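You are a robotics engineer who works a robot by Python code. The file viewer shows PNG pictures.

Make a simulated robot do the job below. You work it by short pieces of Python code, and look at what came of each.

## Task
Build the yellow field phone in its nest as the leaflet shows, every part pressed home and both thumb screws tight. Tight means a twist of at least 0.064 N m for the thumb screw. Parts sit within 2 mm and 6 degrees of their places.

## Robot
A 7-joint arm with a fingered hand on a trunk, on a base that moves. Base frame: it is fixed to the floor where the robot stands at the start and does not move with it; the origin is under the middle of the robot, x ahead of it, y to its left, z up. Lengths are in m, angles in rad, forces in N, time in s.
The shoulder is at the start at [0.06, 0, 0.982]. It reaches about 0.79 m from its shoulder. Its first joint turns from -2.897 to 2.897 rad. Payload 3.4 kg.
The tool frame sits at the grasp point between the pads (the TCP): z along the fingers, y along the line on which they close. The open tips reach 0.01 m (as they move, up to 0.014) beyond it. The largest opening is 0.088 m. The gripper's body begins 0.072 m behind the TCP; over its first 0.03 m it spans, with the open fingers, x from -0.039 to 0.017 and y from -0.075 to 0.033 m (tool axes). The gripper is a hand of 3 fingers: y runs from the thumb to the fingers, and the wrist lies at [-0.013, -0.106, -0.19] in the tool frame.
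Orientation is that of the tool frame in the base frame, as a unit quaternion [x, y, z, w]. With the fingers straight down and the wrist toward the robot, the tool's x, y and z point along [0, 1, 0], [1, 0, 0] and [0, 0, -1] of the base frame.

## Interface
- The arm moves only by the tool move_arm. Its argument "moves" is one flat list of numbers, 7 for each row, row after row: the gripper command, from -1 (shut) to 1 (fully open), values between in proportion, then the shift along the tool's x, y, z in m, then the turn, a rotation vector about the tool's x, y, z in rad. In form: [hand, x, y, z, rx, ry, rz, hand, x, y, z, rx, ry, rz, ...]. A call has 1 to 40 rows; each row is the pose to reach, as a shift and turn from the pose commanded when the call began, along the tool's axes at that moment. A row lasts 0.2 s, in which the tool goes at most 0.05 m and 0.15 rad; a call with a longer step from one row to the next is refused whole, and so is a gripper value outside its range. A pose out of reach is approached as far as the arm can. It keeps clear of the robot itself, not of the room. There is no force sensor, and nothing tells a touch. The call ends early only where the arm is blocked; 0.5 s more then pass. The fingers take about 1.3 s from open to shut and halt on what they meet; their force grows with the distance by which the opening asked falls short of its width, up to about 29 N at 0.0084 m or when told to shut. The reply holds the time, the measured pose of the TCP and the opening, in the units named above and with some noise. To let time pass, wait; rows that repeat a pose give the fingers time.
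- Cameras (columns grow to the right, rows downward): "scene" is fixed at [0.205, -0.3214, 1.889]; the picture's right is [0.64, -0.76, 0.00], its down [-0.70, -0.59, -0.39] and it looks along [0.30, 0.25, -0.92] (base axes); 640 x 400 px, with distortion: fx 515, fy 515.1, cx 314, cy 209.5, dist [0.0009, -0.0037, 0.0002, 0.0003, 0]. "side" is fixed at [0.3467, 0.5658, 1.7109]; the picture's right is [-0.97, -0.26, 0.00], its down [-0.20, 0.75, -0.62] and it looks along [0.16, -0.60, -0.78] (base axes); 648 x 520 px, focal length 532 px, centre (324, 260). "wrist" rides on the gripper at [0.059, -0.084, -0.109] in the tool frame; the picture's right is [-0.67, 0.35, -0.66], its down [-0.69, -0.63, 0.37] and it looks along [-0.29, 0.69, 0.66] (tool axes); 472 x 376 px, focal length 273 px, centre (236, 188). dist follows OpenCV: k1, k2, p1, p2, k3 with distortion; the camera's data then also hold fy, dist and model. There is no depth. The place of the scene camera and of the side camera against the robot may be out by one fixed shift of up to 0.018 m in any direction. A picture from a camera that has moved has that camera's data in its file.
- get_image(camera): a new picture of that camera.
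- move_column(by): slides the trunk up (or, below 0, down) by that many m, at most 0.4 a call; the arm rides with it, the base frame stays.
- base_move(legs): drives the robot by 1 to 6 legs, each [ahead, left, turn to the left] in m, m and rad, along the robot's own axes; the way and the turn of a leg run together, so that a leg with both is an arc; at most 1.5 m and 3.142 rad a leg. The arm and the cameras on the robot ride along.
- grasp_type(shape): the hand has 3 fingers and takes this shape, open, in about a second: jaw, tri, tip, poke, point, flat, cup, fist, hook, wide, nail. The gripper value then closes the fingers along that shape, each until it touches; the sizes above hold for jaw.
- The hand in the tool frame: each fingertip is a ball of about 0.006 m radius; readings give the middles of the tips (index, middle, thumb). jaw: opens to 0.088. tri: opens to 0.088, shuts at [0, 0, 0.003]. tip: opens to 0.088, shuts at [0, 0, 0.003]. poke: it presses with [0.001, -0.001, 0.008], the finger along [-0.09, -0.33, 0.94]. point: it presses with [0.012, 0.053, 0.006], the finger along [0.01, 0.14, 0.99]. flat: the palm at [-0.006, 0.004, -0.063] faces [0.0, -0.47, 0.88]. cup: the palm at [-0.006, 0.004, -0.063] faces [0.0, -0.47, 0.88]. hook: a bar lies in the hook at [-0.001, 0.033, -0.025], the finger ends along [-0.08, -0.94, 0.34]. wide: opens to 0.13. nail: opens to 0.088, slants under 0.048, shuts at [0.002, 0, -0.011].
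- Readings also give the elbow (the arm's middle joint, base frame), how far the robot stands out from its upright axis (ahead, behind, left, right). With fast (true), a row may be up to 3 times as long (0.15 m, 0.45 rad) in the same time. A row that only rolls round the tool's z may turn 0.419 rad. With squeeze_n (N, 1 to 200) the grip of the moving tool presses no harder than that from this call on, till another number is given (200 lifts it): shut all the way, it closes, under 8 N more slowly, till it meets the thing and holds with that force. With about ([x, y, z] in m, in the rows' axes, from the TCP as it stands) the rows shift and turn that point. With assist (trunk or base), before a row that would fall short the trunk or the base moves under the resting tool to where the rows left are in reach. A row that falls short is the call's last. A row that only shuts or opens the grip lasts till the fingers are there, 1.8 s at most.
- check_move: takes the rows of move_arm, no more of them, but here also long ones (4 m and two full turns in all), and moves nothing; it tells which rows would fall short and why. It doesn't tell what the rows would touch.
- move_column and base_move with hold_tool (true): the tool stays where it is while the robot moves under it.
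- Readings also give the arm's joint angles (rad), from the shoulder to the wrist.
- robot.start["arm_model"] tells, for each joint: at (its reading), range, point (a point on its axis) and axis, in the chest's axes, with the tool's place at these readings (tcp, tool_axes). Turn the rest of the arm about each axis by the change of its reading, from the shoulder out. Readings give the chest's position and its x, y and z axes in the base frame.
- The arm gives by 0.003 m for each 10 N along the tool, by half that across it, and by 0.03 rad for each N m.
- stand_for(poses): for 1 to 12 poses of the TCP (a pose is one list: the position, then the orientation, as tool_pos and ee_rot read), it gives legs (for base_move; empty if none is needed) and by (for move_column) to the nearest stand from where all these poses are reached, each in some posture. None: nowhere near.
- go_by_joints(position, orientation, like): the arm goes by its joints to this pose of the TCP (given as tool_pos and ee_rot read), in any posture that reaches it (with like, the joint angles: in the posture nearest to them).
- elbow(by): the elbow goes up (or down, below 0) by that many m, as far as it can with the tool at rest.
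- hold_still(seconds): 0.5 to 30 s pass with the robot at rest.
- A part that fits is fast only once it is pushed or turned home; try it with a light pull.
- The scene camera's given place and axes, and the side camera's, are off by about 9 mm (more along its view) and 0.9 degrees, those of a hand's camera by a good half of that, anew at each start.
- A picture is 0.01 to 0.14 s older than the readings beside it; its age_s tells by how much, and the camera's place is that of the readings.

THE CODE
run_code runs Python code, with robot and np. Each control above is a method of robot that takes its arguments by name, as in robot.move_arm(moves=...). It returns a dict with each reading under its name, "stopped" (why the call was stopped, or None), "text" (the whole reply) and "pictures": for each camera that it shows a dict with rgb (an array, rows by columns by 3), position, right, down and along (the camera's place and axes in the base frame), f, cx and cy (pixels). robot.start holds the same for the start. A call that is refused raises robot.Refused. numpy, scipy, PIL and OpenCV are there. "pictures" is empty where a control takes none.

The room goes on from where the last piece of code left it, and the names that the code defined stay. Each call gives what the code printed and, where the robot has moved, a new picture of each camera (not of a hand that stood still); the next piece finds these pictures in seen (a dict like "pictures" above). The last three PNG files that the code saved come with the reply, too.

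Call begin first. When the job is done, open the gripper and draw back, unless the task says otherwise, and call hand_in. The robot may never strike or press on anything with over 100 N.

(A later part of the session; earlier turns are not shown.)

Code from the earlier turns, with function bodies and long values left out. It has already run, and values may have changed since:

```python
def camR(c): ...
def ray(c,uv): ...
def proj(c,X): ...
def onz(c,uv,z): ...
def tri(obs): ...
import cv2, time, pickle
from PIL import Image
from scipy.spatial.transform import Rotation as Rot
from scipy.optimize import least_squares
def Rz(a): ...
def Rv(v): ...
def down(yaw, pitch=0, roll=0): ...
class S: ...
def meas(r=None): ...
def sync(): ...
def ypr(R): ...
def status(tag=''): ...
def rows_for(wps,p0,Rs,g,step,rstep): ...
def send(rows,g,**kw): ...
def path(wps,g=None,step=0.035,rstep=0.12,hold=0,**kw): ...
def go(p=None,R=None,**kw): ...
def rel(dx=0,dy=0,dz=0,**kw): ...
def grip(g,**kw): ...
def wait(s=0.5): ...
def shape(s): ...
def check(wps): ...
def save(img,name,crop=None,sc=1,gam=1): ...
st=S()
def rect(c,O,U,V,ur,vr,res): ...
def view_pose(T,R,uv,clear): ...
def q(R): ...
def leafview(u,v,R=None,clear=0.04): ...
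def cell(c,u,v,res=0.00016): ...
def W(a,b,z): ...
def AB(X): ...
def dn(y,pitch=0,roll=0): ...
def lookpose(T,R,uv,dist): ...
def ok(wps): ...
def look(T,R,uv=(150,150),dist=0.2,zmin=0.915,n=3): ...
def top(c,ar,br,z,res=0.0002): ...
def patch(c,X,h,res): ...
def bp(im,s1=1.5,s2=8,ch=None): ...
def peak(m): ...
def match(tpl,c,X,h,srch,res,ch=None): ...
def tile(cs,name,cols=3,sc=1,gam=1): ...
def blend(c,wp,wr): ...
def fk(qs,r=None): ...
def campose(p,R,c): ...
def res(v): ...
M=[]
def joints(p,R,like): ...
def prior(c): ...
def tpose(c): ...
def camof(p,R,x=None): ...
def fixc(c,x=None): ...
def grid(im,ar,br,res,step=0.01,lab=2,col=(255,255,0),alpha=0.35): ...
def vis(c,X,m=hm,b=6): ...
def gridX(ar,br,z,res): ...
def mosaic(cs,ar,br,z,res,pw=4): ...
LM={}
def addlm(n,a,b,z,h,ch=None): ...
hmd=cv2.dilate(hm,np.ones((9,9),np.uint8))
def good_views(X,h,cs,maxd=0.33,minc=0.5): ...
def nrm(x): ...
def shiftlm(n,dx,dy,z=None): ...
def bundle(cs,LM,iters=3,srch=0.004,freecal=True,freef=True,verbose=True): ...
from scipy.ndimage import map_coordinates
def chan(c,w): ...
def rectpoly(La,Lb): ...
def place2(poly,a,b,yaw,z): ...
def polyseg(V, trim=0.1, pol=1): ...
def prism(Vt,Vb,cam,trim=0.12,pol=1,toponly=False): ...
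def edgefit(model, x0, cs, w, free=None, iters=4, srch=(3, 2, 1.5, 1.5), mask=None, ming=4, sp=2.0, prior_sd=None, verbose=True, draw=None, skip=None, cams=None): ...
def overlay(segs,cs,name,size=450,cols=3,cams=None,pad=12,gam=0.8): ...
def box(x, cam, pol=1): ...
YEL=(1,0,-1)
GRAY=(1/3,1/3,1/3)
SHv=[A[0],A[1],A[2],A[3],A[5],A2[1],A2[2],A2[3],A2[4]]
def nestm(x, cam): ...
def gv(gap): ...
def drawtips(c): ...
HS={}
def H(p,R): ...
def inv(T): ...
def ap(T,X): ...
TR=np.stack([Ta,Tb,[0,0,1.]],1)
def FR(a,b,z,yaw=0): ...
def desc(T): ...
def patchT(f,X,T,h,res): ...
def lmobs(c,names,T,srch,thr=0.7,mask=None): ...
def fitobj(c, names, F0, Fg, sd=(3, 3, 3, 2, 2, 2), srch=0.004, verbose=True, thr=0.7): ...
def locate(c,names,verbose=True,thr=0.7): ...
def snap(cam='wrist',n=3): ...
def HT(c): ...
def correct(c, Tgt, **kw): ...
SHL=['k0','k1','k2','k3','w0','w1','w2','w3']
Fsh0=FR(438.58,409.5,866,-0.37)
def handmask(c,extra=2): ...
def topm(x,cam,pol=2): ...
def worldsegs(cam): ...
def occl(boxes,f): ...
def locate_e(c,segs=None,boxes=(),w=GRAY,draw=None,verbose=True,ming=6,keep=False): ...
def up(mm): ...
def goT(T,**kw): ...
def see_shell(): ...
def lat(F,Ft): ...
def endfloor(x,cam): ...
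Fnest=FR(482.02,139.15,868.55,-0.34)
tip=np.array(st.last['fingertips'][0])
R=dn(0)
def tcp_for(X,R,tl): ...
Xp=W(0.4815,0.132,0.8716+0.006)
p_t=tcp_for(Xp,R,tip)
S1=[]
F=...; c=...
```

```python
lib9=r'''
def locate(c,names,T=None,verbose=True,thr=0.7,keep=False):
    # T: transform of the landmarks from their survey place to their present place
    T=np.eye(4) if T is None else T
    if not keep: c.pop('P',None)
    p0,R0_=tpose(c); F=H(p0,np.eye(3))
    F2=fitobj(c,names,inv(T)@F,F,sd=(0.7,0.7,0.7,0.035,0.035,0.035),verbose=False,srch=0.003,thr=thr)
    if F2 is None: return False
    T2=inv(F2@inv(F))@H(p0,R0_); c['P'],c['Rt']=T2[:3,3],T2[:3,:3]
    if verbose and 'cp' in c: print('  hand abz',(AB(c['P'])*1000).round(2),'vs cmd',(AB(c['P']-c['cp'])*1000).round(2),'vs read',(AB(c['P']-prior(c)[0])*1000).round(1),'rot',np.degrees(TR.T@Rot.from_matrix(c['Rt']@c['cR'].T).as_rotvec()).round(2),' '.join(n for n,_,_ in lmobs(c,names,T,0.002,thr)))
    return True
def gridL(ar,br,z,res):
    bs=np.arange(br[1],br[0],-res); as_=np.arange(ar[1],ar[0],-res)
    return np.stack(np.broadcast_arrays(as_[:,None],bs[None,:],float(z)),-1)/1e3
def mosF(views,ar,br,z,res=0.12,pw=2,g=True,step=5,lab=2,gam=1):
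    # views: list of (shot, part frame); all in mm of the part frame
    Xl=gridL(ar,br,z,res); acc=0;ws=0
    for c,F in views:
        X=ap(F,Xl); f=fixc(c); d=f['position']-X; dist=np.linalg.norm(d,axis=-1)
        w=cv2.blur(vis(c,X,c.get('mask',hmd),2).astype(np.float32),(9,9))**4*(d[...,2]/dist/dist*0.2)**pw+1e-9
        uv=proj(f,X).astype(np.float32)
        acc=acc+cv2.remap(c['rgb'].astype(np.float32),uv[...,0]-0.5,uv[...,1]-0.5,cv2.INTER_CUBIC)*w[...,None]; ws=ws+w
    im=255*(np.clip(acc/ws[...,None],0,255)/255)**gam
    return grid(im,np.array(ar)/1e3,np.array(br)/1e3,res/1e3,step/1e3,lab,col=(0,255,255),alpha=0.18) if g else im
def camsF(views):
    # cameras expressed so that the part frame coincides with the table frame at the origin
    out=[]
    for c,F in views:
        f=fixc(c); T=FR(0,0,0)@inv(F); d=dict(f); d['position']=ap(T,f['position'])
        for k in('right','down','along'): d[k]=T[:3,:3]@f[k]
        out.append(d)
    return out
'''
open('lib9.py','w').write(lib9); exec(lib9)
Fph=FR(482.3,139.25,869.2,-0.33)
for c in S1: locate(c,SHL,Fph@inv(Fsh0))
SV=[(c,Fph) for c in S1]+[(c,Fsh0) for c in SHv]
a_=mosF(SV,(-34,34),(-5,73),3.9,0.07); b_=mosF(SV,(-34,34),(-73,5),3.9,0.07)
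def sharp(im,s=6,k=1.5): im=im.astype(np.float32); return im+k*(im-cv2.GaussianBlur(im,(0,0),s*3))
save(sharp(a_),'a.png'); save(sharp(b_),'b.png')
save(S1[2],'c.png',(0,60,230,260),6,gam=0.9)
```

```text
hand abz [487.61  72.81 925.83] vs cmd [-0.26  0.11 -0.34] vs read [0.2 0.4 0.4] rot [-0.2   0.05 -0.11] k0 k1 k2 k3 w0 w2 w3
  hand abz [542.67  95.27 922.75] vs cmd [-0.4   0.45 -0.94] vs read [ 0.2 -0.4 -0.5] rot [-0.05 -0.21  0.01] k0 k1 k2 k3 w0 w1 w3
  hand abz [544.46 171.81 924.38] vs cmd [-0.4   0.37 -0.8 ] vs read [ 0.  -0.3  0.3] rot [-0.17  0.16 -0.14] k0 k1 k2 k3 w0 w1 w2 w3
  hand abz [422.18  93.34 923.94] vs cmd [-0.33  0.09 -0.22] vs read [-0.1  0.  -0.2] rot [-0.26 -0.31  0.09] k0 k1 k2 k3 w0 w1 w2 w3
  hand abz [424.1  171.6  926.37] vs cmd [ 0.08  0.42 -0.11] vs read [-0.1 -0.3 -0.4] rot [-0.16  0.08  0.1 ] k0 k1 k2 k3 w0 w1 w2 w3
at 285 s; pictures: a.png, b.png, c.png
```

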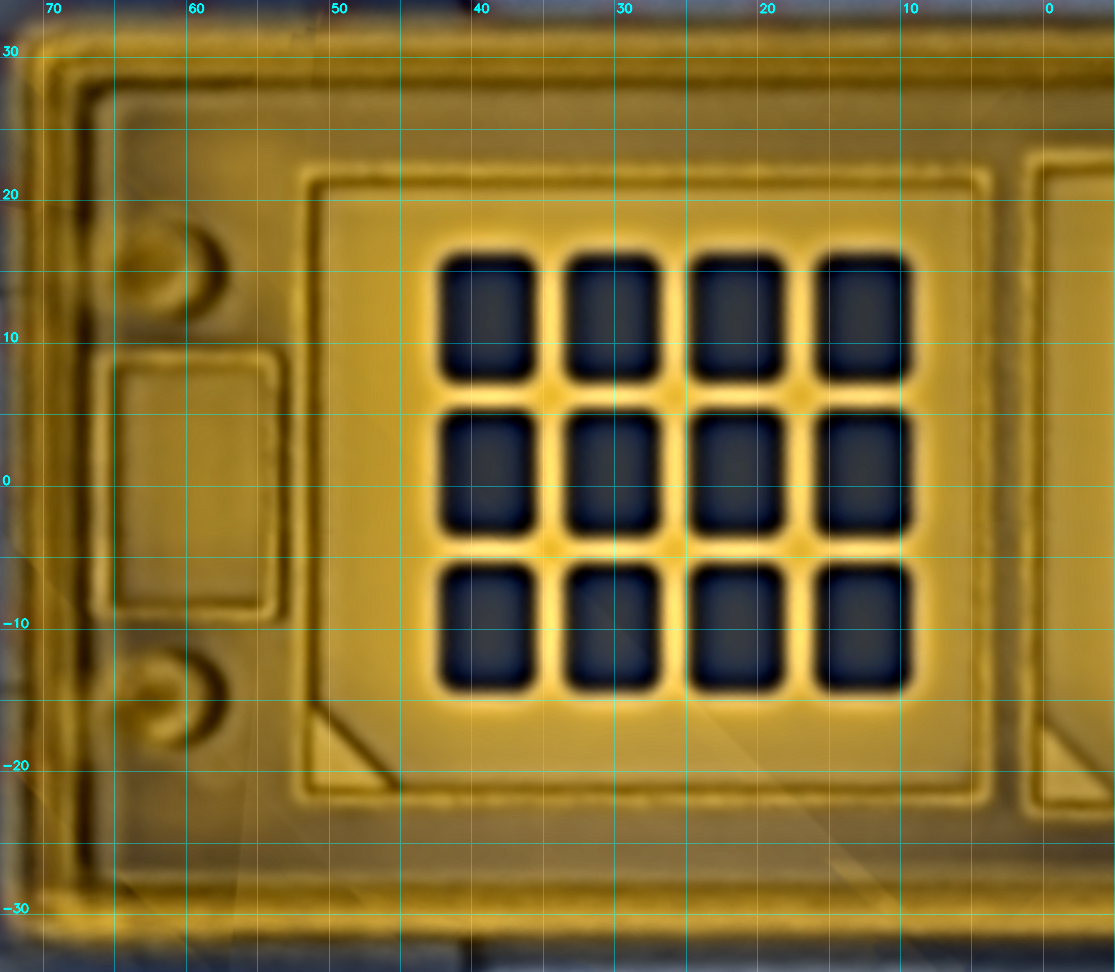

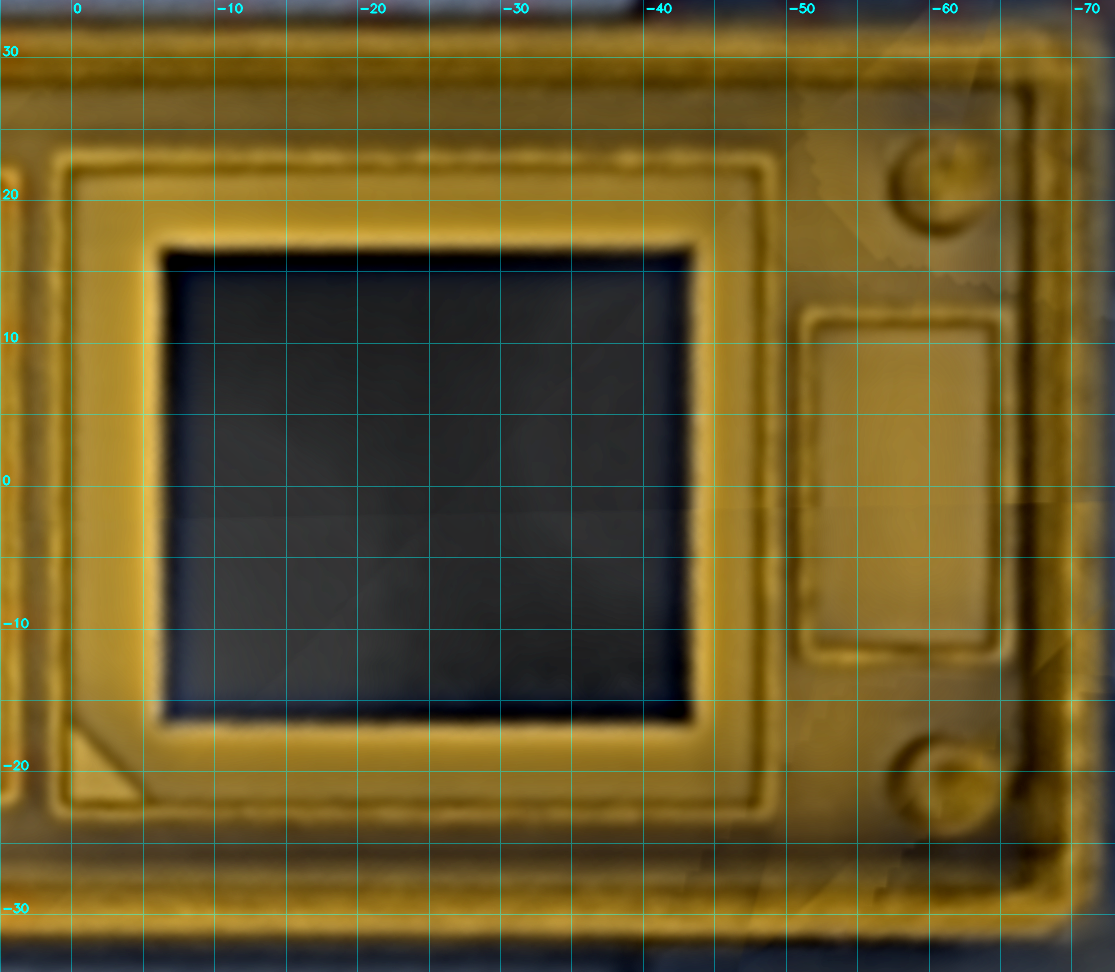

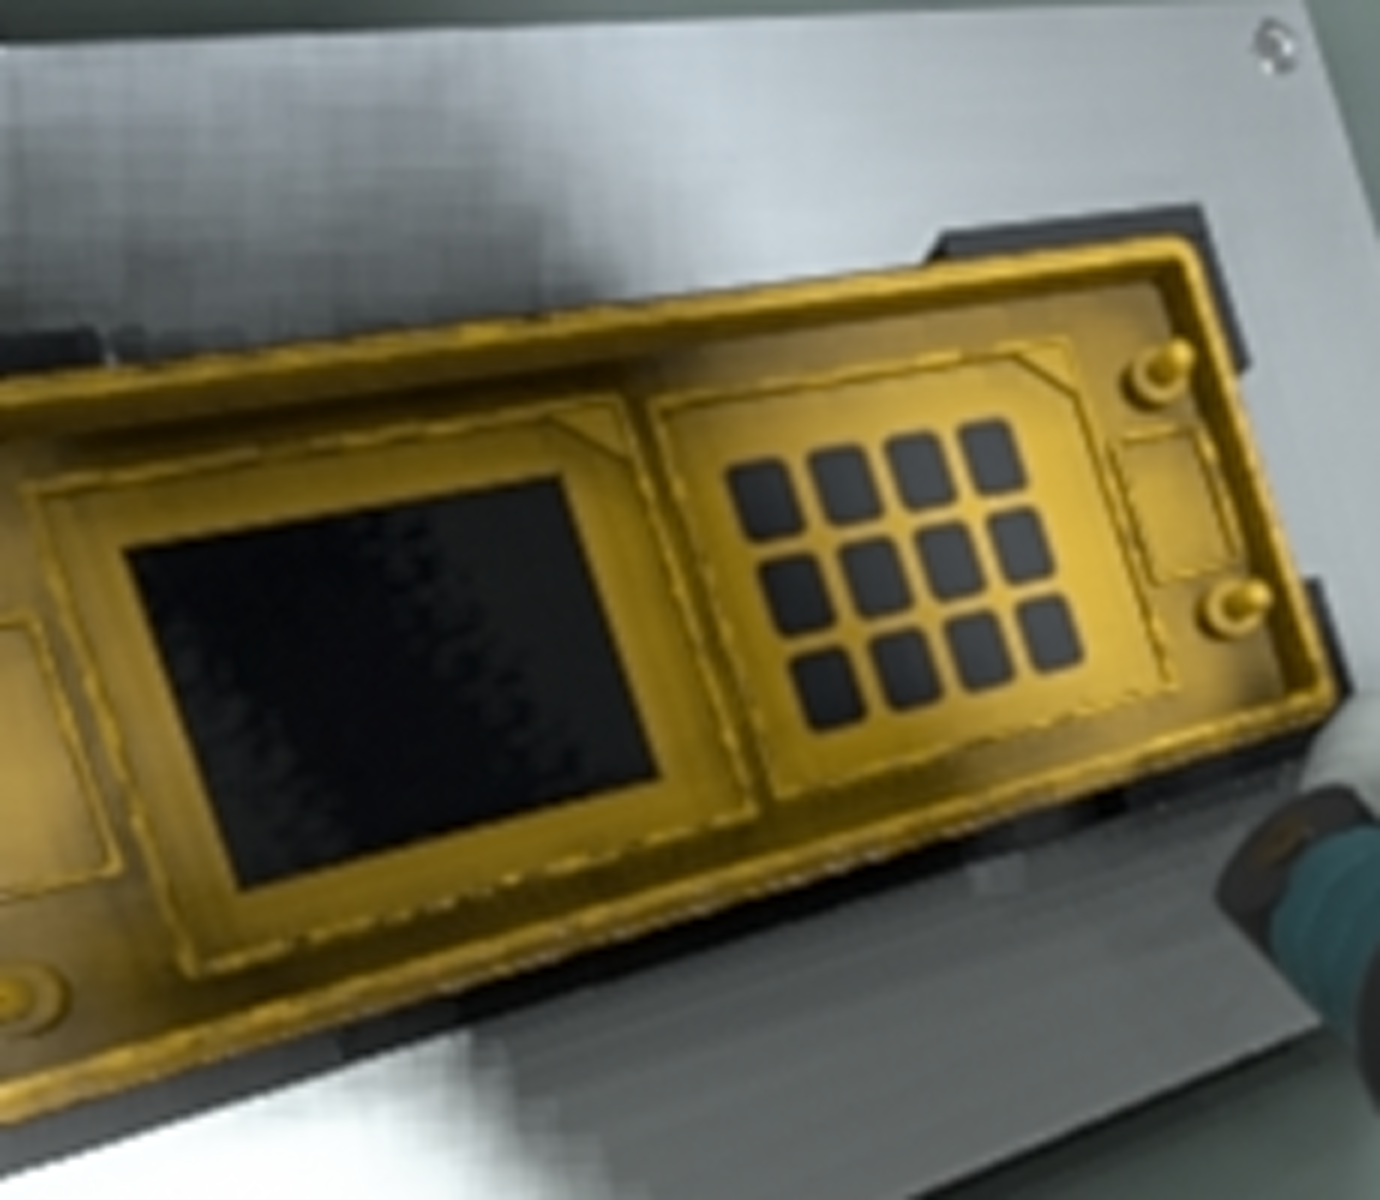

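```python
lib10=r'''
def chamf(La,Lb,ch): return np.array([[La/2,Lb/2],[-La/2+ch,Lb/2],[-La/2,Lb/2-ch],[-La/2,-Lb/2],[La/2,-Lb/2]])
def circ(D,n=12): t=np.arange(n)*2*np.pi/n; return np.stack([np.cos(t),np.sin(t)],1)*D/2/np.cos(np.pi/n)*(1-(np.pi/n)**2/6)
def shp(kind,La,Lb):
    if kind=='r': return rectpoly(La,Lb)
    if kind=='o': return circ(La)
    return chamf(La,Lb,kind)
def pmodel(kind,pol=1,toponly=False):
    def m(x,cam):
        P_=shp(kind,x[3],x[4]); return prism(place2(P_,*x[:3],x[5]),place2(P_,*x[:3],x[6]),cam,pol=pol,trim=0.02 if kind=='o' else 0.12,toponly=toponly)
    return m
'''
open('lib10.py','w').write(lib10); exec(lib10)
RED=(1,-0.5,-0.5); BLU=(-1,0,1); PUR=(0.5,-1,0.5)
PT={'keypad':(6,GRAY,1,[640.7,-135,0,42,46,870,866]),'display':(6,GRAY,1,[499.7,-284,0,44,48,870.5,866]),
'red':('r',RED,1,[568,-243.7,86,16,10,858.2,854]),'black':('r',GRAY,-1,[660.6,-246.2,102,22,12,858.1,854]),
'purple':('r',PUR,1,[584.1,-77.9,-33,22,15,858.1,854]),'copper':('r',YEL,1,[469.3,-119.5,-7,18,18,857.7,854]),'shield':('r',GRAY,1,[602.7,-191.2,-57,20,30,857.6,854]),
'blue':('r',BLU,1,[622.6,-274.8,12,18,13,858.4,854]),'gold':('o',YEL,1,[500.9,-134.9,0,12,12,870.6,866]),'speaker':('o',GRAY,1,[643.3,-97.3,0,21,21,859.1,854]),
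'camera':('r',GRAY,-1,[431.2,-59.5,0,14,14,874,866]),'sim':(3,GRAY,1,[427,-186,-33,15,25,855.1,854]),'antenna':('r',YEL,1,[570.6,-134.3,0,42,12,872,866]),'battery':(6,BLU,1,[502,-58,0,42,54,872,866])}
PX={}; ims=[]
for n,(kind,w,pol,x0) in PT.items():
    cs=good_views(W(x0[0]/1e3,x0[1]/1e3,x0[5]/1e3),0.005,M)[:7]
    print(n,len(cs),end=' ')
    fr=[0,1,3,5] if kind=='o' else [0,1,2,3,4,5]
    x,o=edgefit(pmodel(kind,pol),x0,cs,w,free=fr+[6],srch=(4,3,2,1.5),ming=3,sp=1.2,prior_sd=[3,3,5,3,3,0.3,0.3]); PX[n]=x
    overlay(lambda cam:pmodel(kind,pol)(x,cam),cs[:2],'t.png',size=230); ims.append(np.array(Image.open('t.png')))
tile(ims,'a.png',cols=3)
```

```text
keypad 5 [ 640.6  -134.66   -0.25   42.22   46.51  869.63  869.35] n 546 mad 0.11 inl 0.95
display 4 [ 499.58 -281.75   -0.34   44.22   48.06  870.5   870.04] n 589 mad 0.09 inl 1.0
red 6 [ 567.16 -242.75   84.2    16.03   10.53  858.21  856.61] n 227 mad 0.12 inl 1.0
black 4 [ 658.05 -245.75  102.35   21.71   11.79  858.11  854.46] n 163 mad 0.08 inl 1.0
purple 4 [583.01 -78.24 -31.07  23.98  16.01 858.34 856.87] n 259 mad 0.09 inl 1.0
copper 6 [ 469.83 -119.02   -8.43   18.11   18.16  857.75  857.38] n 395 mad 0.13 inl 0.95
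shield 6 [ 600.73 -190.7   -56.25   19.84   29.69  857.97  857.1 ] n 436 mad 0.06 inl 1.0
blue 5 [ 621.52 -272.55   12.74   17.98   11.7   859.52  856.76] n 173 mad 0.13 inl 0.99
gold 6 [ 500.53 -133.86    0.     11.64   12.    870.7   869.92] n 236 mad 0.14 inl 0.93
speaker 4 [640.9  -96.82   0.    19.43  21.   859.58 858.1 ] n 191 mad 0.12 inl 1.0
camera 3 [430.94 -59.61  -0.    14.63  14.93 873.82 868.75] n 159 mad 0.13 inl 0.91
sim 6 [ 427.55 -185.56  -33.96   15.27   25.29  855.42  854.79] n 382 mad 0.13 inl 0.99
antenna 4 [ 570.45 -134.2    -0.27   42.12   12.27  871.83  870.29] n 327 mad 0.1 inl 0.98
battery 4 [500.85 -58.12  -0.25  41.79  53.94 871.87 868.12] n 601 mad 0.13 inl 0.94
at 285 s; pictures: t.png, a.png
```

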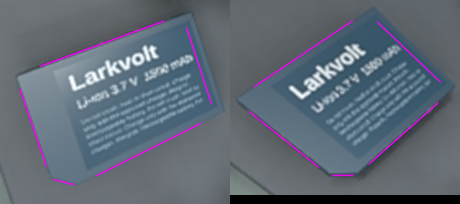

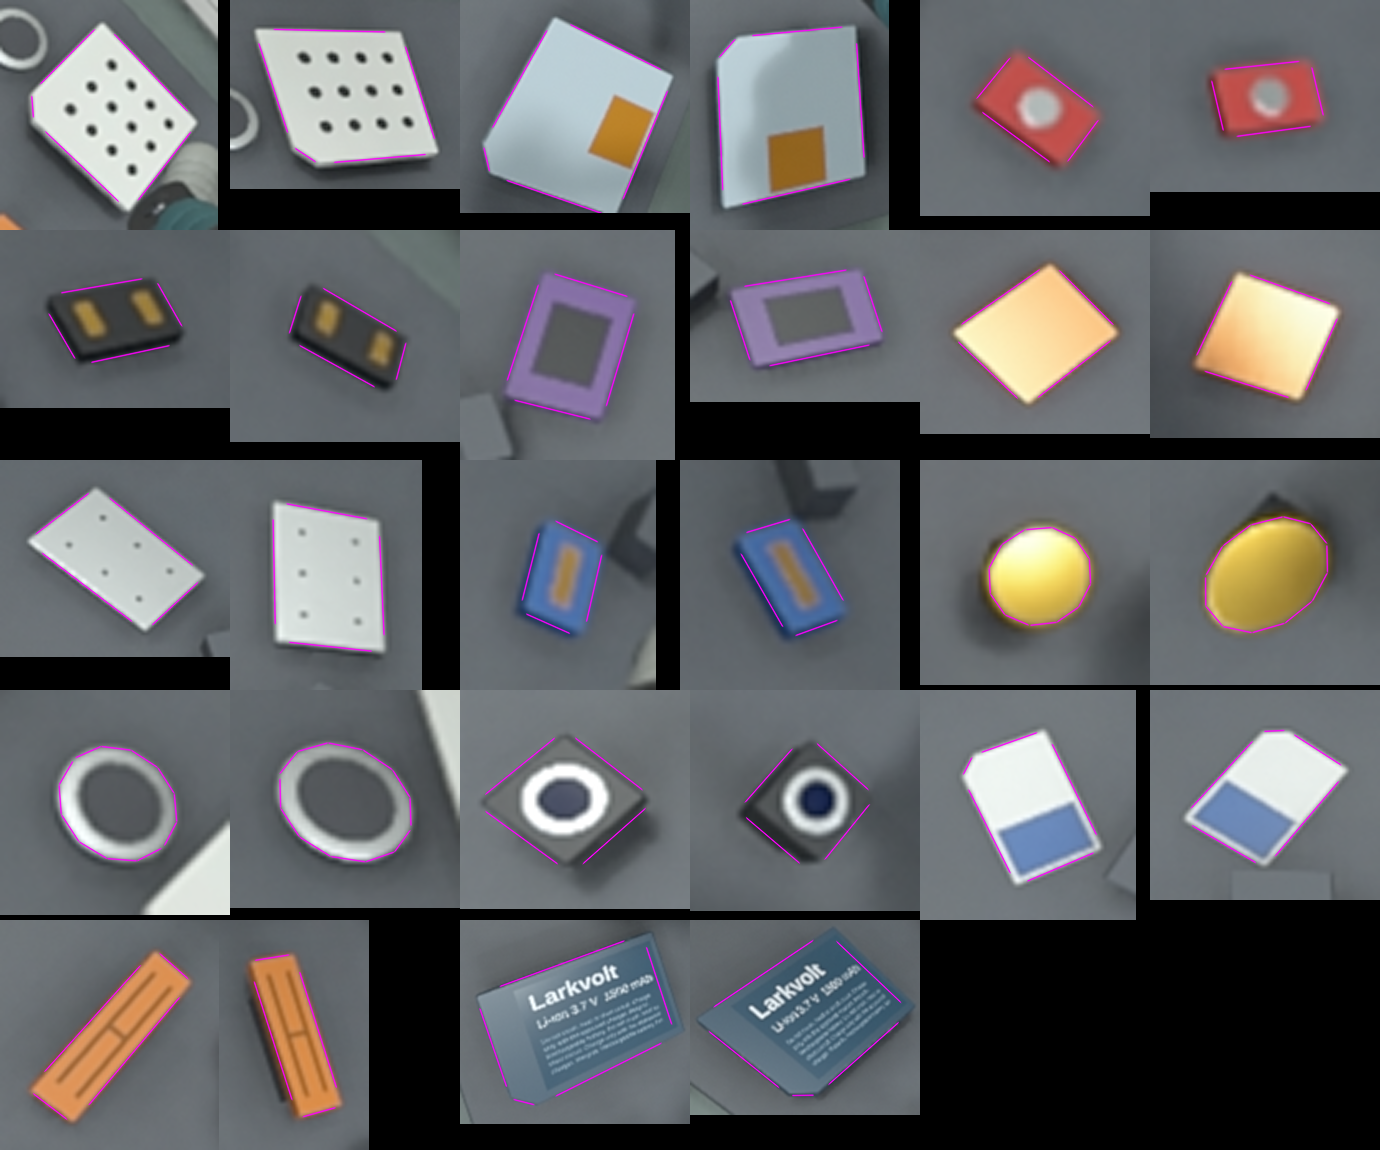

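```python
path([(W(0.47,0.16,0.97),dn(-60,-10)),(W(0.58,0.17,0.96),dn(0))]); shape('nail')
ims=[]
for gp in (0.044,0.022,0.010):
    grip(gv(gp)); wait(0.5); c=snap(n=8); HS['n2',gp]=c; print(gp,st.last['finger_gap'],st.last['fingertips'])
    f=camof(np.zeros(3),np.eye(3)); row=[]
    for t in (c['tips'][0],c['tips'][2]):
        # view square to the ray through the tip
        d=t-f['position']; d/=np.linalg.norm(d); dz=np.array([0,0,1.]); V=-(dz-d*(dz@d)); V/=np.linalg.norm(V); U=np.cross(d,V)
        ff=dict(f); ff['rgb']=c['rgb']
        im=rect(ff,t,U,V,(-0.013,0.013),(-0.013,0.013),0.00006); im=np.ascontiguousarray((255*(im.clip(0,255)/255)**0.6).astype(np.uint8))
        cv2.circle(im,(217,217),100,(0,255,255),1,cv2.LINE_AA)
        for ax,col in zip(np.eye(3),((255,255,0),(0,255,0),(0,0,255))):
            cv2.line(im,(217,217),(int(217+ax@U*100),int(217-ax@V*100)),col,1,cv2.LINE_AA)
        row.append(im)
    ims.append(np.vstack(row))
tile(ims,'a.png')
```

```text
0.044 0.0431 [[0.0006, 0.0277, -0.0103], [-0.0067, -0.0023, -0.04], [-0.0008, -0.0275, -0.011]]
0.022 0.0225 [[0.0015, 0.0171, -0.0108], [-0.0067, -0.0023, -0.04], [0.0018, -0.0181, -0.0117]]
0.01 0.0103 [[0.0026, 0.0119, -0.0101], [-0.0067, -0.0033, -0.0386], [0.002, -0.0126, -0.0103]]
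at 297 s; pictures: scene, wrist, side, a.png
```

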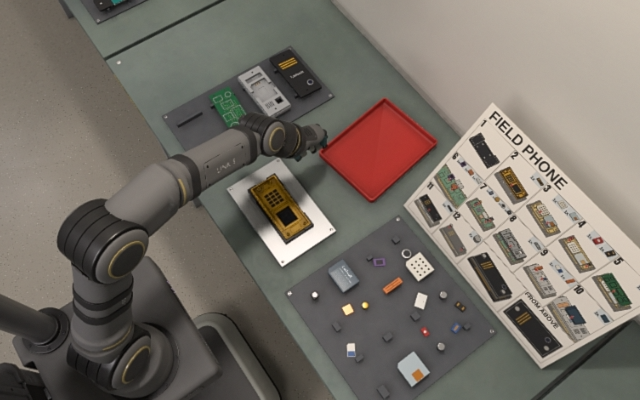

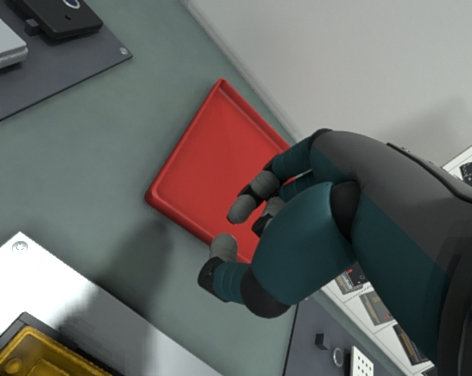

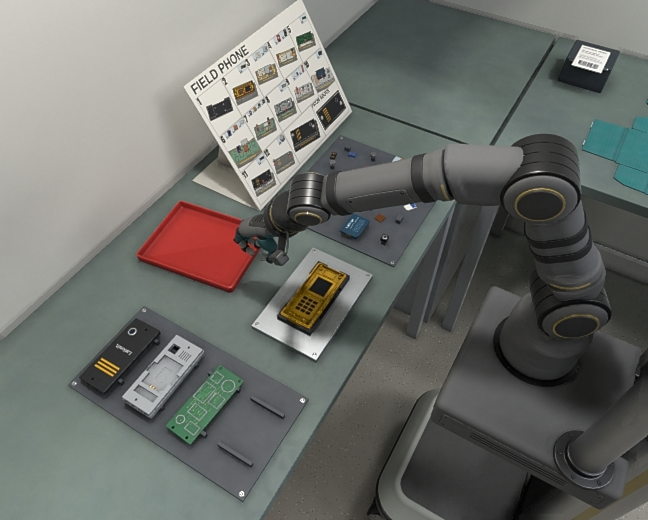

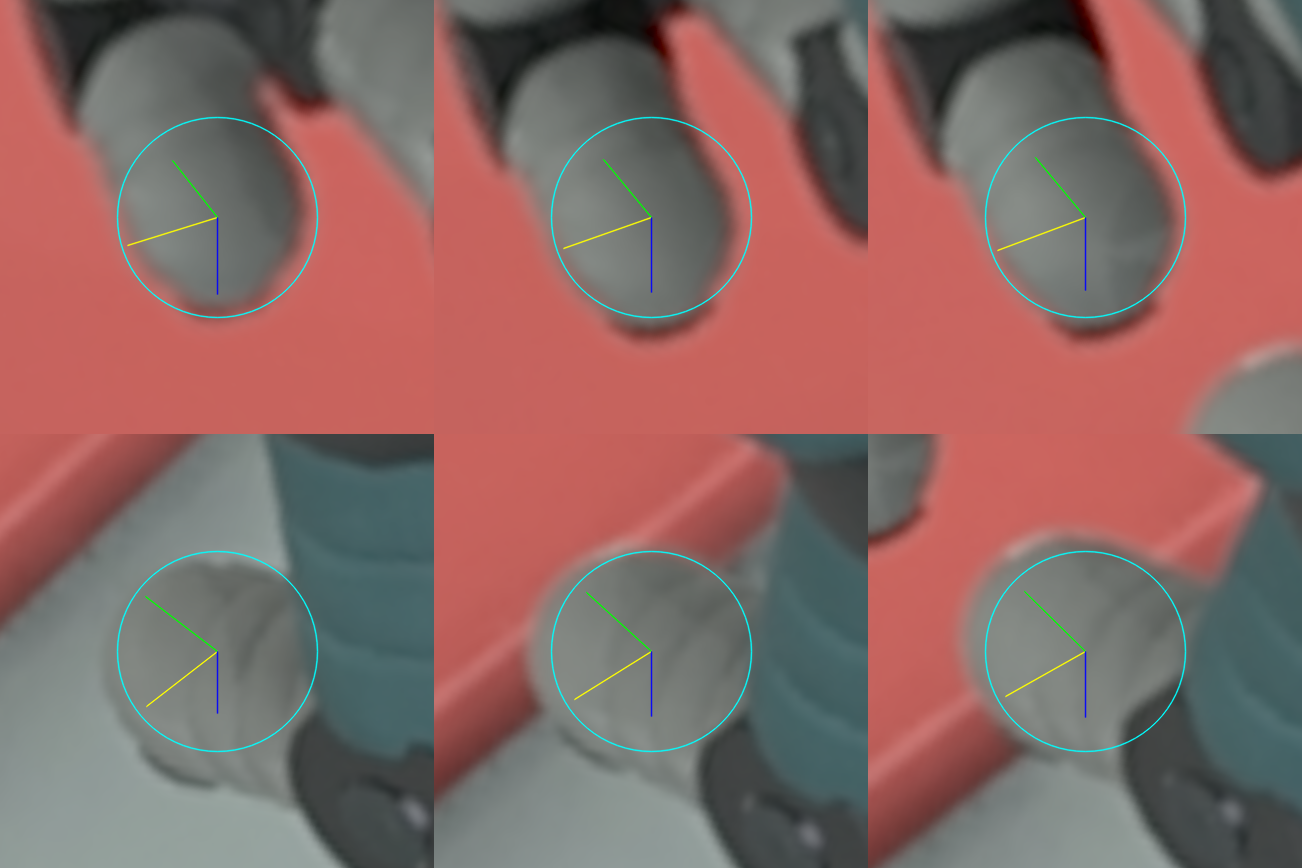

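```python
TSH=Fph@inv(Fsh0)
def hand(names=None,T=None,n=2,verbose=False):
    wait(0.5); c=snap(n=n); locate(c,names or SHL,TSH if T is None else T,verbose=verbose); return c
grip(gv(0.022),squeeze_n=200)
Xt=W(0.430,0.139,0.8614)
TT=[]
for pt in (0,10,-10):
    R=dn(-90,pt)
    go(Xt+[0,0,0.03],R); 
    z0=-0.004+0.017*abs(np.sin(np.radians(pt)))
    for dz in (3.5,2,1,0,-1,-2,-3.5):
        go(Xt+[0,0,z0+dz/1e3],step=0.006 if dz==3.5 else 0.001); c=hand(SHL[:4])
        tp=ap(HT(c),c['tips'])
        print(pt,'cmd',round((c['cp'][2]-0.8614)*1e3,2),'true',round((c['P'][2]-0.8614)*1e3,2),'balls above plate',((tp[[0,2],2]-0.8614)*1e3).round(1),(c['tips'][[0,2]]*1e3).round(1).tolist())
    go(Xt+[0,0,0.03],step=0.01)
```

```text
0 cmd -0.5 true -1.03 balls above plate [ 9.7 10.2] [[1.7, 17.6, -10.8], [1.1, -18.0, -11.2]]
0 cmd -2.0 true -2.37 balls above plate [8.4 8.9] [[1.7, 17.6, -10.8], [1.1, -18.0, -11.2]]
0 cmd -3.0 true -2.96 balls above plate [7.8 8.3] [[1.7, 17.6, -10.8], [1.1, -18.0, -11.2]]
0 cmd -4.0 true -3.76 balls above plate [7.6 7.5] [[1.5, 16.8, -11.4], [1.1, -18.0, -11.2]]
0 cmd -5.0 true -3.77 balls above plate [7.6 7.5] [[1.5, 16.8, -11.4], [1.1, -18.0, -11.2]]
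0 cmd -6.0 true -3.92 balls above plate [7.1 7.3] [[1.0, 17.3, -11.0], [1.1, -18.0, -11.2]]
0 cmd -7.5 true -3.89 balls above plate [7.2 6.9] [[1.0, 17.3, -11.0], [1.1, -17.5, -10.8]]
10 cmd 2.45 true 2.48 balls above plate [15.2 10.2] [[2.7, 16.9, -10.0], [1.1, -17.5, -10.8]]
10 cmd 0.95 true 0.84 balls above plate [13.5  8.6] [[2.7, 16.9, -10.0], [1.1, -17.5, -10.8]]
10 cmd -0.05 true -0.52 balls above plate [12.2  7.2] [[2.7, 16.9, -10.0], [1.1, -17.5, -10.8]]
10 cmd -1.05 true -0.47 balls above plate [12.2  7.2] [[2.7, 16.9, -10.0], [1.1, -17.5, -10.8]]
10 cmd -2.05 true -1.69 balls above plate [11.   7.7] [[2.7, 16.9, -10.0], [2.0, -17.0, -12.4]]
10 cmd -3.05 true -1.32 balls above plate [11.4  7.1] [[2.7, 16.9, -10.0], [0.6, -17.3, -11.5]]
10 cmd -4.55 true -1.55 balls above plate [11.1  7.6] [[2.7, 16.9, -10.0], [1.7, -16.9, -12.1]]
-10 cmd 2.45 true 2.42 balls above plate [ 9.4 17.6] [[2.7, 16.9, -10.0], [1.8, -17.9, -12.3]]
-10 cmd 0.95 true 0.66 balls above plate [ 7.6 15.9] [[2.7, 16.9, -10.0], [1.8, -17.9, -12.3]]
-10 cmd -0.05 true -0.39 balls above plate [ 6.6 14.8] [[2.7, 16.9, -10.0], [1.8, -17.9, -12.3]]
-10 cmd -1.05 true -0.72 balls above plate [ 7.8 14.5] [[1.9, 16.8, -11.6], [1.8, -17.9, -12.3]]
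-10 cmd -2.05 true -0.75 balls above plate [ 7.8 14.5] [[1.9, 16.8, -11.6], [1.8, -17.9, -12.3]]
-10 cmd -3.05 true -0.96 balls above plate [ 7.6 14.2] [[1.9, 16.8, -11.6], [1.8, -17.9, -12.3]]
-10 cmd -4.55 true -1.08 balls above plate [ 6.9 14.1] [[1.6, 16.2, -10.9], [1.8, -17.9, -12.3]]
at 331 s; pictures: scene, wrist, side
```

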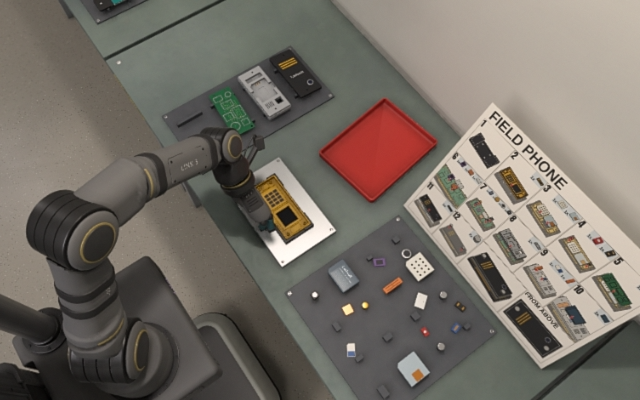

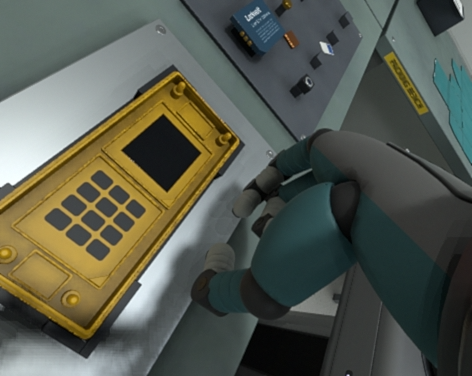

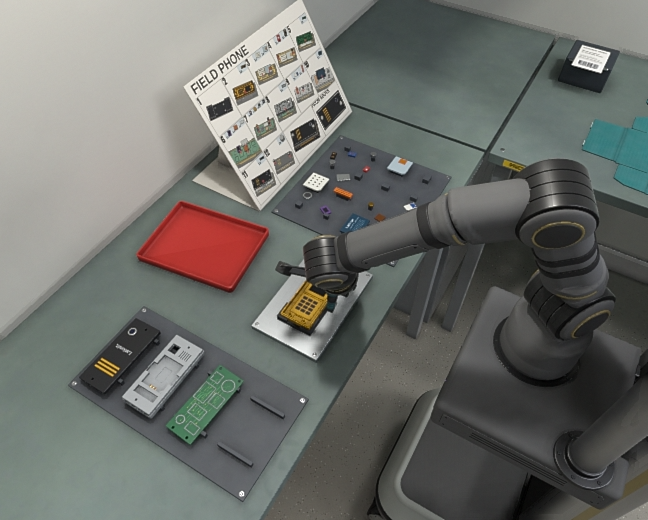

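```python
lib11=r'''
def mklm(n,F,a,b,z,h,ch,views):
    # landmark at (a,b,z) mm in part frame F (survey place); views: shots of the part at that place
    X=ap(F,np.array([a,b,z])/1e3); g=good_views(X,h/1e3,views)[:8]
    LM[n]=dict(X=X,h=h/1e3,ch=ch,tpl=np.mean([nrm(bp(patch(c,X,h/1e3,0.0002),ch=ch)) for c in g],0).astype(np.float32)); return n
def lsegs(poly,z,pol,trim=0.1,w=None):
    V=np.c_[poly,np.full(len(poly),z)]/1e3; return polyseg(V,trim,pol)
def edgeobs(c,f,segs,im,S_,m,ming=4,sp=1.5):
    ts=np.arange(-S_-0.5,S_+0.51,0.125); ob=[]
    for k,(p,q,pol) in enumerate(segs):
        if pol==0: continue
        u,v=proj(f,p),proj(f,q); Ln_=np.linalg.norm(v-u)
        if Ln_<0.5 or Ln_>900: continue
        n=max(1,int(Ln_/sp)); tt=(np.arange(n)+0.5)/n; uv=proj(f,p+(q-p)*tt[:,None]); d=(v-u)/Ln_; nn=np.array([d[1],-d[0]])
        okk=(uv[:,0]>5)&(uv[:,0]<467)&(uv[:,1]>5)&(uv[:,1]<371)
        okk&=m[np.clip(uv[:,1],0,375).astype(int),np.clip(uv[:,0],0,471).astype(int)]==0
        for t,pt in zip(tt[okk],uv[okk]):
            pr=0
            for o_ in (-0.7,0,0.7):
                s_=pt+o_*d+ts[:,None]*nn; pr=pr+map_coordinates(im,[s_[:,1]-0.5,s_[:,0]-0.5],order=1)/3
            g=(pr[8:]-pr[:-8]); g=np.abs(g) if abs(pol)==2 else g*pol; j=g.argmax()
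            if g[j]<ming or j==0 or j==len(g)-1: continue
            lo=max(j-6,0);hi=min(j+7,len(g)); ww=np.clip(g[lo:hi]-0.7*g[j],0,None)
            ob.append((k,t,pt+nn*(ww@ts[4:-4][lo:hi])/ww.sum(),nn))
    return ob
def fitpart(c,part,Fg,sd=(2,2,2,3,3,3),srch=3,draw=None,verbose=True,boxes=(),Fs=None):
    # part: dict(F0,lms,edges=[(channel,segs or fn(cam local))]); frame origin on the top face
    f=fixc(c); sdv=np.r_[np.array(sd[:3])/1e3,np.radians(sd[3:])]; F=(Fg if Fs is None else Fs).copy()
    d_=inv(Fg)@F; v=np.r_[d_[:3,3],Rot.from_matrix(d_[:3,:3]).as_rotvec()]
    ims=[cv2.GaussianBlur(chan(c,w),(0,0),0.6) for w,_ in part.get('edges',[])]; m=c['mask']|occl(boxes,f)
    for it,S_ in enumerate((srch,srch,min(srch,2),1.5,1.5)):
        lo=lmobs(c,part.get('lms',[]),F@inv(part['F0']),0.003 if it==0 else 0.0016,thr=0.75,mask=m) if part.get('lms') else []
        Xl=ap(inv(part['F0']),np.array([LM[n]['X'] for n,_,_ in lo]).reshape(-1,3)); UV=np.array([u for _,u,_ in lo]).reshape(-1,2)
        Xe=[];Ue=[];Ne=[];allsg=[]
        for im,(w,sg) in zip(ims,part.get('edges',[])):
            sg=sg(ap(inv(F),f['position'])) if callable(sg) else sg; allsg+=sg
            for k,t,u,nn in edgeobs(c,f,[(ap(F,p),ap(F,q),pol) for p,q,pol in sg],im,S_,m,ming=part.get('ming',4)):
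                Xe.append(sg[k][0]+(sg[k][1]-sg[k][0])*t);Ue.append(u);Ne.append(nn)
        Xe=np.array(Xe).reshape(-1,3);Ue=np.array(Ue).reshape(-1,2);Ne=np.array(Ne).reshape(-1,2)
        if len(Xe)+2*len(Xl)<4: print('fitpart: nothing seen'); return Fg
        def res(v):
            T=Fg@H(v[:3],Rv(v[3:])); e1=((proj(f,ap(T,Xl))-UV)/0.1).ravel(); e2=((proj(f,ap(T,Xe))-Ue)*Ne).sum(1)
            e1=np.sign(e1)*np.sqrt(9*np.log1p(e1**2/9)); k=0.35 if it>1 else 1.0; e2=np.sign(e2)*np.sqrt(k*k*np.log1p(e2**2/k/k))/0.5
            return np.r_[e1,e2,v/sdv]
        o=least_squares(res,v,x_scale=0.001); v=o.x; F=Fg@H(v[:3],Rv(v[3:]))
    e2=((proj(f,ap(F,Xe))-Ue)*Ne).sum(1); st.fq=(len(lo),len(e2),np.median(np.abs(e2)) if len(e2) else 0)
    if verbose: print('  part',desc(F),'| lm',len(lo),'edges',len(e2),'mad %.2f'%st.fq[2])
    if draw:
        sg=[(ap(F,p),ap(F,q),pol) for p,q,pol in allsg]+(draw[1] if isinstance(draw,tuple) else [])
        overlay(sg,[c],draw[0] if isinstance(draw,tuple) else draw,size=700,pad=22)
    return F
def servo(Tgt,see,tol=0.4,n=4,step=0.003,tolz=None):
    c=see()
    for i in range(n):
        e=AB(c['P']-Tgt[:3,3])*1e3
        if np.abs(e[:2]).max()<tol and abs(e[2])<(tolz or tol): break
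        correct(c,Tgt,step=step); c=see()
    print('  servo err',(AB(c['P']-Tgt[:3,3])*1e3).round(2)); return c
'''
open('lib11.py','w').write(lib11); exec(lib11)
PARTS={}
x=PX['keypad']; F0=FR(x[0],x[1],869.8,x[2])
PARTS['keypad']=dict(F0=F0,lms=[mklm('kd%d%d'%(i,j),F0,a,b,0.1,3.2,None,M) for i,a in enumerate((11.8,0.8,-10.2)) for j,b in enumerate((11.1,2.2,-6.7,-15.6))],
   edges=[(GRAY,lsegs(chamf(42.2,46.5,6),-0.17,1))])
for c in M: c['mask']=hmd
for c in good_views(F0[:3,3],0.01,M): fitpart(c,PARTS['keypad'],F0)
MATL=['purple','speaker','shield','black','blue','red','antenna','battery','display','copper','sim','camera','gold','ms0','ms1','ms2','ms3']
I4=np.eye(4)
go(W(0.45,0.12,0.93),dn(-90)); grip(gv(0.045))
Tg=H(ap(F0,[0,0,0])+[0,0,-0.0016-0.00325],dn(-90+x[2],0.9))
path([(Tg[:3,3]+[0,0,0.06],Tg[:3,:3]),(Tg[:3,3]+[0,0,0.012],Tg[:3,:3])]); print(st.last['joint angles'])
see=lambda: hand(MATL+PARTS['keypad']['lms'],I4,verbose=True)
c=servo(up(12)@Tg,see,0.6); fitpart(c,PARTS['keypad'],F0,draw='a.png')
```

```text
part abz [ 640.73 -134.6   869.39] yaw -0.19 tilt(about b,a) -0.37 -0.04 | lm 9 edges 81 mad 0.12
  part abz [ 640.71 -134.6   869.75] yaw -0.25 tilt(about b,a) 0.01 -0.03 | lm 12 edges 117 mad 0.06
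  part abz [ 640.85 -134.73  869.38] yaw -0.35 tilt(about b,a) -0.19 -0.01 | lm 11 edges 99 mad 0.05
  part abz [ 640.66 -134.68  869.81] yaw -0.32 tilt(about b,a) -0.23 -0.02 | lm 12 edges 80 mad 0.07
  part abz [ 640.73 -134.42  869.71] yaw -0.41 tilt(about b,a) -0.33 -0.08 | lm 12 edges 73 mad 0.12
[-0.127, 1.086, -0.541, 0.855, -0.199, 1.187, 1.518]
  hand abz [ 641.11 -135.75  876.79] vs cmd [ 0.52 -1.09 -0.16] vs read [0.3 0.2 0.8] rot [-0.13 -0.06  0.06] speaker sim kd00 kd01 kd02 kd03 kd10 kd11 kd12 kd13 kd21 kd22 kd23
  hand abz [ 639.97 -133.57  877.27] vs cmd [-0.1   0.01  0.16] vs read [-0.5  0.5 -0.3] rot [-0.26 -0.1   0.1 ] speaker sim gold kd00 kd01 kd02 kd03 kd10 kd11 kd12 kd13 kd21 kd22 kd23
  hand abz [ 640.78 -135.17  876.83] vs cmd [ 0.08 -0.5   0.04] vs read [-0.4  0.1  0.7] rot [-0.37 -0.15  0.14] speaker sim kd00 kd01 kd02 kd03 kd10 kd11 kd12 kd13 kd21 kd22 kd23
  servo err [ 0.19 -0.51 -0.12]
  part abz [ 640.45 -134.92  869.46] yaw -0.41 tilt(about b,a) 0.25 0.05 | lm 11 edges 96 mad 0.18
at 339 s; pictures: scene, wrist, side, a.png
```

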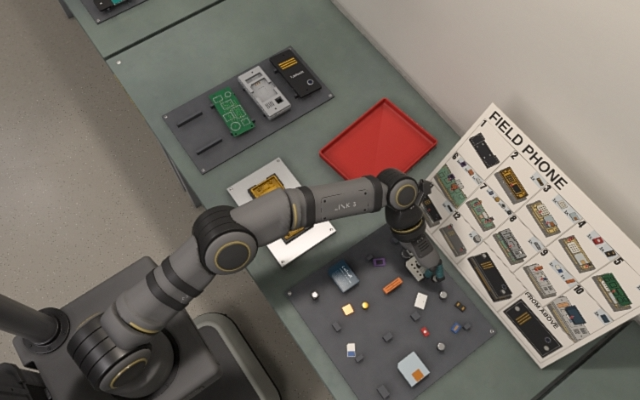

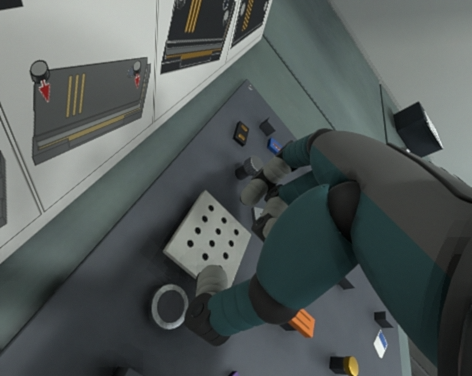

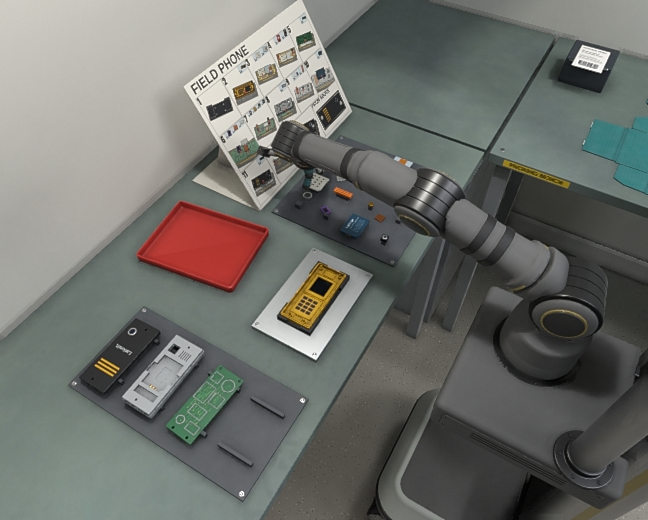

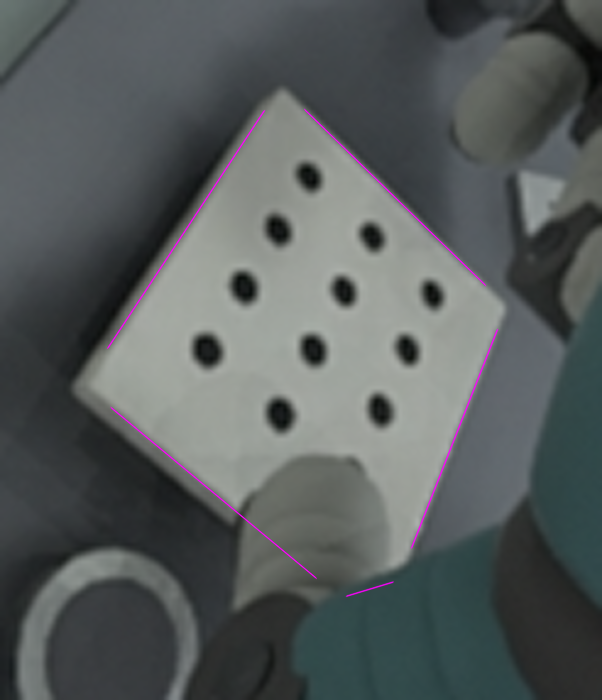

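```python
def servo(Tgt,see,tol=0.4,n=4,step=0.003,tolz=None,gain=0.7,c=None):
    c=c or see()
    for i in range(n):
        e=AB(c['P']-Tgt[:3,3])*1e3
        if np.abs(e[:2]).max()<tol and abs(e[2])<(tolz or tol): break
        go(c['cp']+gain*(Tgt[:3,3]-c['P']),step=step); c=see()
    print('  servo err',(AB(c['P']-Tgt[:3,3])*1e3).round(2)); return c
PK=PARTS['keypad']
correct(c,Tg,step=0.004); c=servo(Tg,see,0.6,tolz=0.35); F=fitpart(c,PK,F0); print(st.last['fingertips'])
grip(-1,squeeze_n=3); wait(0.5); status(); print(st.last['fingertips'])
c=hand(MATL,I4,verbose=True); F=fitpart(c,PK,F)
rel(dz=0.012,step=0.004); c=hand(MATL,I4,n=4,verbose=True); F=fitpart(c,PK,up(12)@F,draw='a.png'); G=inv(HT(c))@F; print(G[:3,3]*1e3); status(); print(st.last['fingertips'])
```

```text
hand abz [ 640.31 -134.16  864.63] vs cmd [-0.2   0.   -0.28] vs read [0.3 0.3 0.3] rot [ 0.18 -0.1   0.11] sim kd00 kd01 kd02 kd03 kd10 kd11 kd12 kd13 kd20 kd21 kd23
  servo err [-0.28  0.5  -0.32]
  part abz [ 640.48 -134.85  869.57] yaw -0.43 tilt(about b,a) -0.16 0.11 | lm 11 edges 51 mad 0.19
[[0.0013, 0.0277, -0.0103], [-0.0067, -0.0033, -0.0386], [0.0003, -0.0289, -0.0114]]
 t 342.3 p [ 0.5828 -0.2981  0.8646] ypr [-105.4     0.34    0.05] err mm [-0.1 -0.7 -0.3] rot mrad [ 3.  4. -3.] gap 0.0401 stop None
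[[-0.0005, 0.0259, -0.0106], [-0.0075, -0.0023, -0.0435], [-0.0004, -0.0274, -0.0102]]
  hand abz [ 639.59 -134.6   864.99] vs cmd [-0.93 -0.43  0.08] vs read [-0.4  0.3  0.7] rot [ 0.18 -0.19  0.14] sim
  part abz [ 639.78 -134.95  869.71] yaw -0.47 tilt(about b,a) -0.07 0.38 | lm 11 edges 47 mad 0.22
  hand abz [ 640.2  -133.71  876.56] vs cmd [-0.31  0.45 -0.35] vs read [-0.5 -0.4  0. ] rot [ 0.27 -0.06  0.24] speaker sim gold
  part abz [ 640.46 -134.14  881.1 ] yaw -0.50 tilt(about b,a) 2.95 0.58 | lm 11 edges 70 mad 1.00
[ 0.2556  0.4537 -4.5421]
 t 344.5 p [ 0.5833 -0.2963  0.8764] ypr [-105.29    0.24   -0.08] err mm [ 0.4  1.1 -0.5] rot mrad [ 5.  1. -5.] gap 0.0401 stop None
[[-0.0005, 0.0259, -0.0106], [-0.0075, -0.0023, -0.0435], [-0.0004, -0.0274, -0.0102]]
at 345 s; pictures: scene, wrist, side, a.png
```

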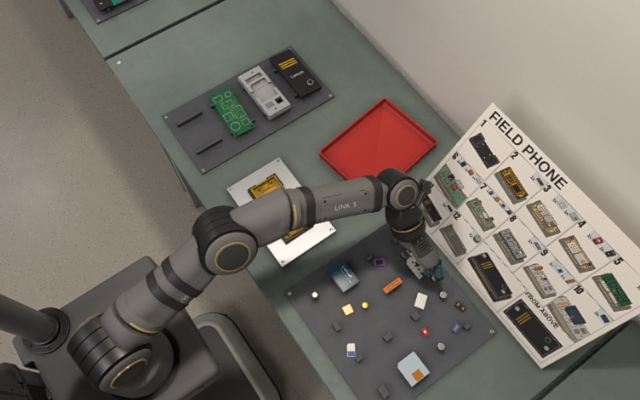

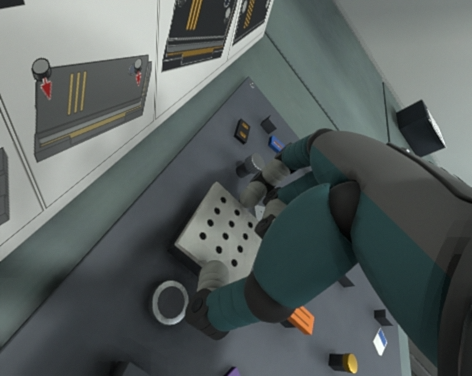

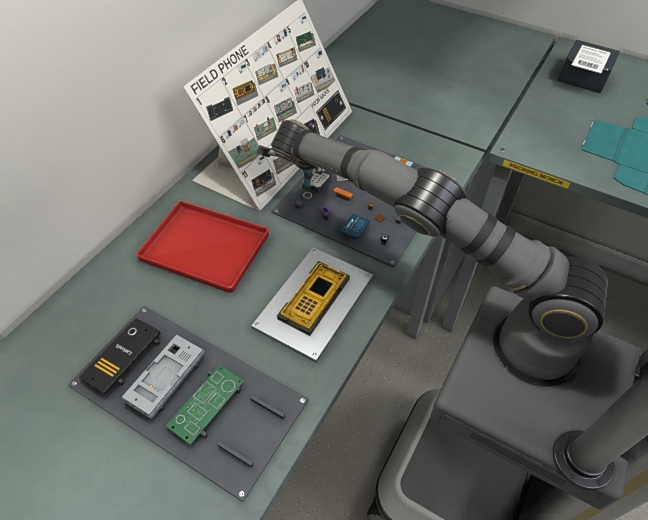

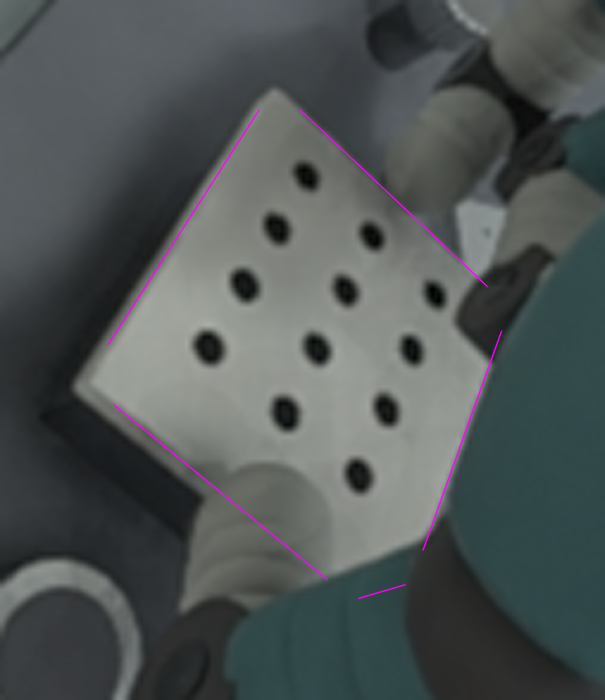

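```python
def topfar(poly,z,pol,trim=0.1):
    sg=lsegs(poly,z,pol,trim)
    def fn(cam):
        return [(p,q,pl if np.cross(q-p,[0,0,1.])@(cam-p)<0 else 0) for p,q,pl in sg]
    return fn
PK['edges']=[(GRAY,topfar(chamf(42.2,46.5,6),-0.17,1))]
def inhand(G):
    # part frame in the tool frame: mm, and the tilt of its normal
    n=-G[:3,2]; return 'in hand xyz %s tilt about y %.1f about x %.1f'%((G[:3,3]*1e3).round(2),np.degrees(np.arctan2(n[0],n[2])),np.degrees(np.arctan2(-n[1],n[2])))
F=fitpart(c,PK,F,sd=(2,2,2,10,10,10)); print(inhand(inv(HT(c))@F))
for i in range(2):
    wait(1.5); c=hand(MATL,I4,n=4); F=fitpart(c,PK,F,sd=(2,2,2,10,10,10),draw='a.png'); G=inv(HT(c))@F; print(inhand(G))
```

```text
part abz [ 640.39 -134.24  880.97] yaw -0.45 tilt(about b,a) 2.93 0.45 | lm 11 edges 23 mad 0.16
in hand xyz [ 0.18  0.55 -4.41] tilt about y -2.8 about x 0.7
  part abz [ 640.35 -134.26  880.92] yaw -0.45 tilt(about b,a) 2.95 0.45 | lm 11 edges 23 mad 0.14
in hand xyz [ 0.18  0.56 -4.4 ] tilt about y -2.9 about x 0.7
  part abz [ 640.38 -134.22  880.97] yaw -0.48 tilt(about b,a) 3.00 0.48 | lm 11 edges 23 mad 0.13
in hand xyz [ 0.21  0.52 -4.44] tilt about y -2.9 about x 0.7
at 349 s; pictures: scene, wrist, side, a.png
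```

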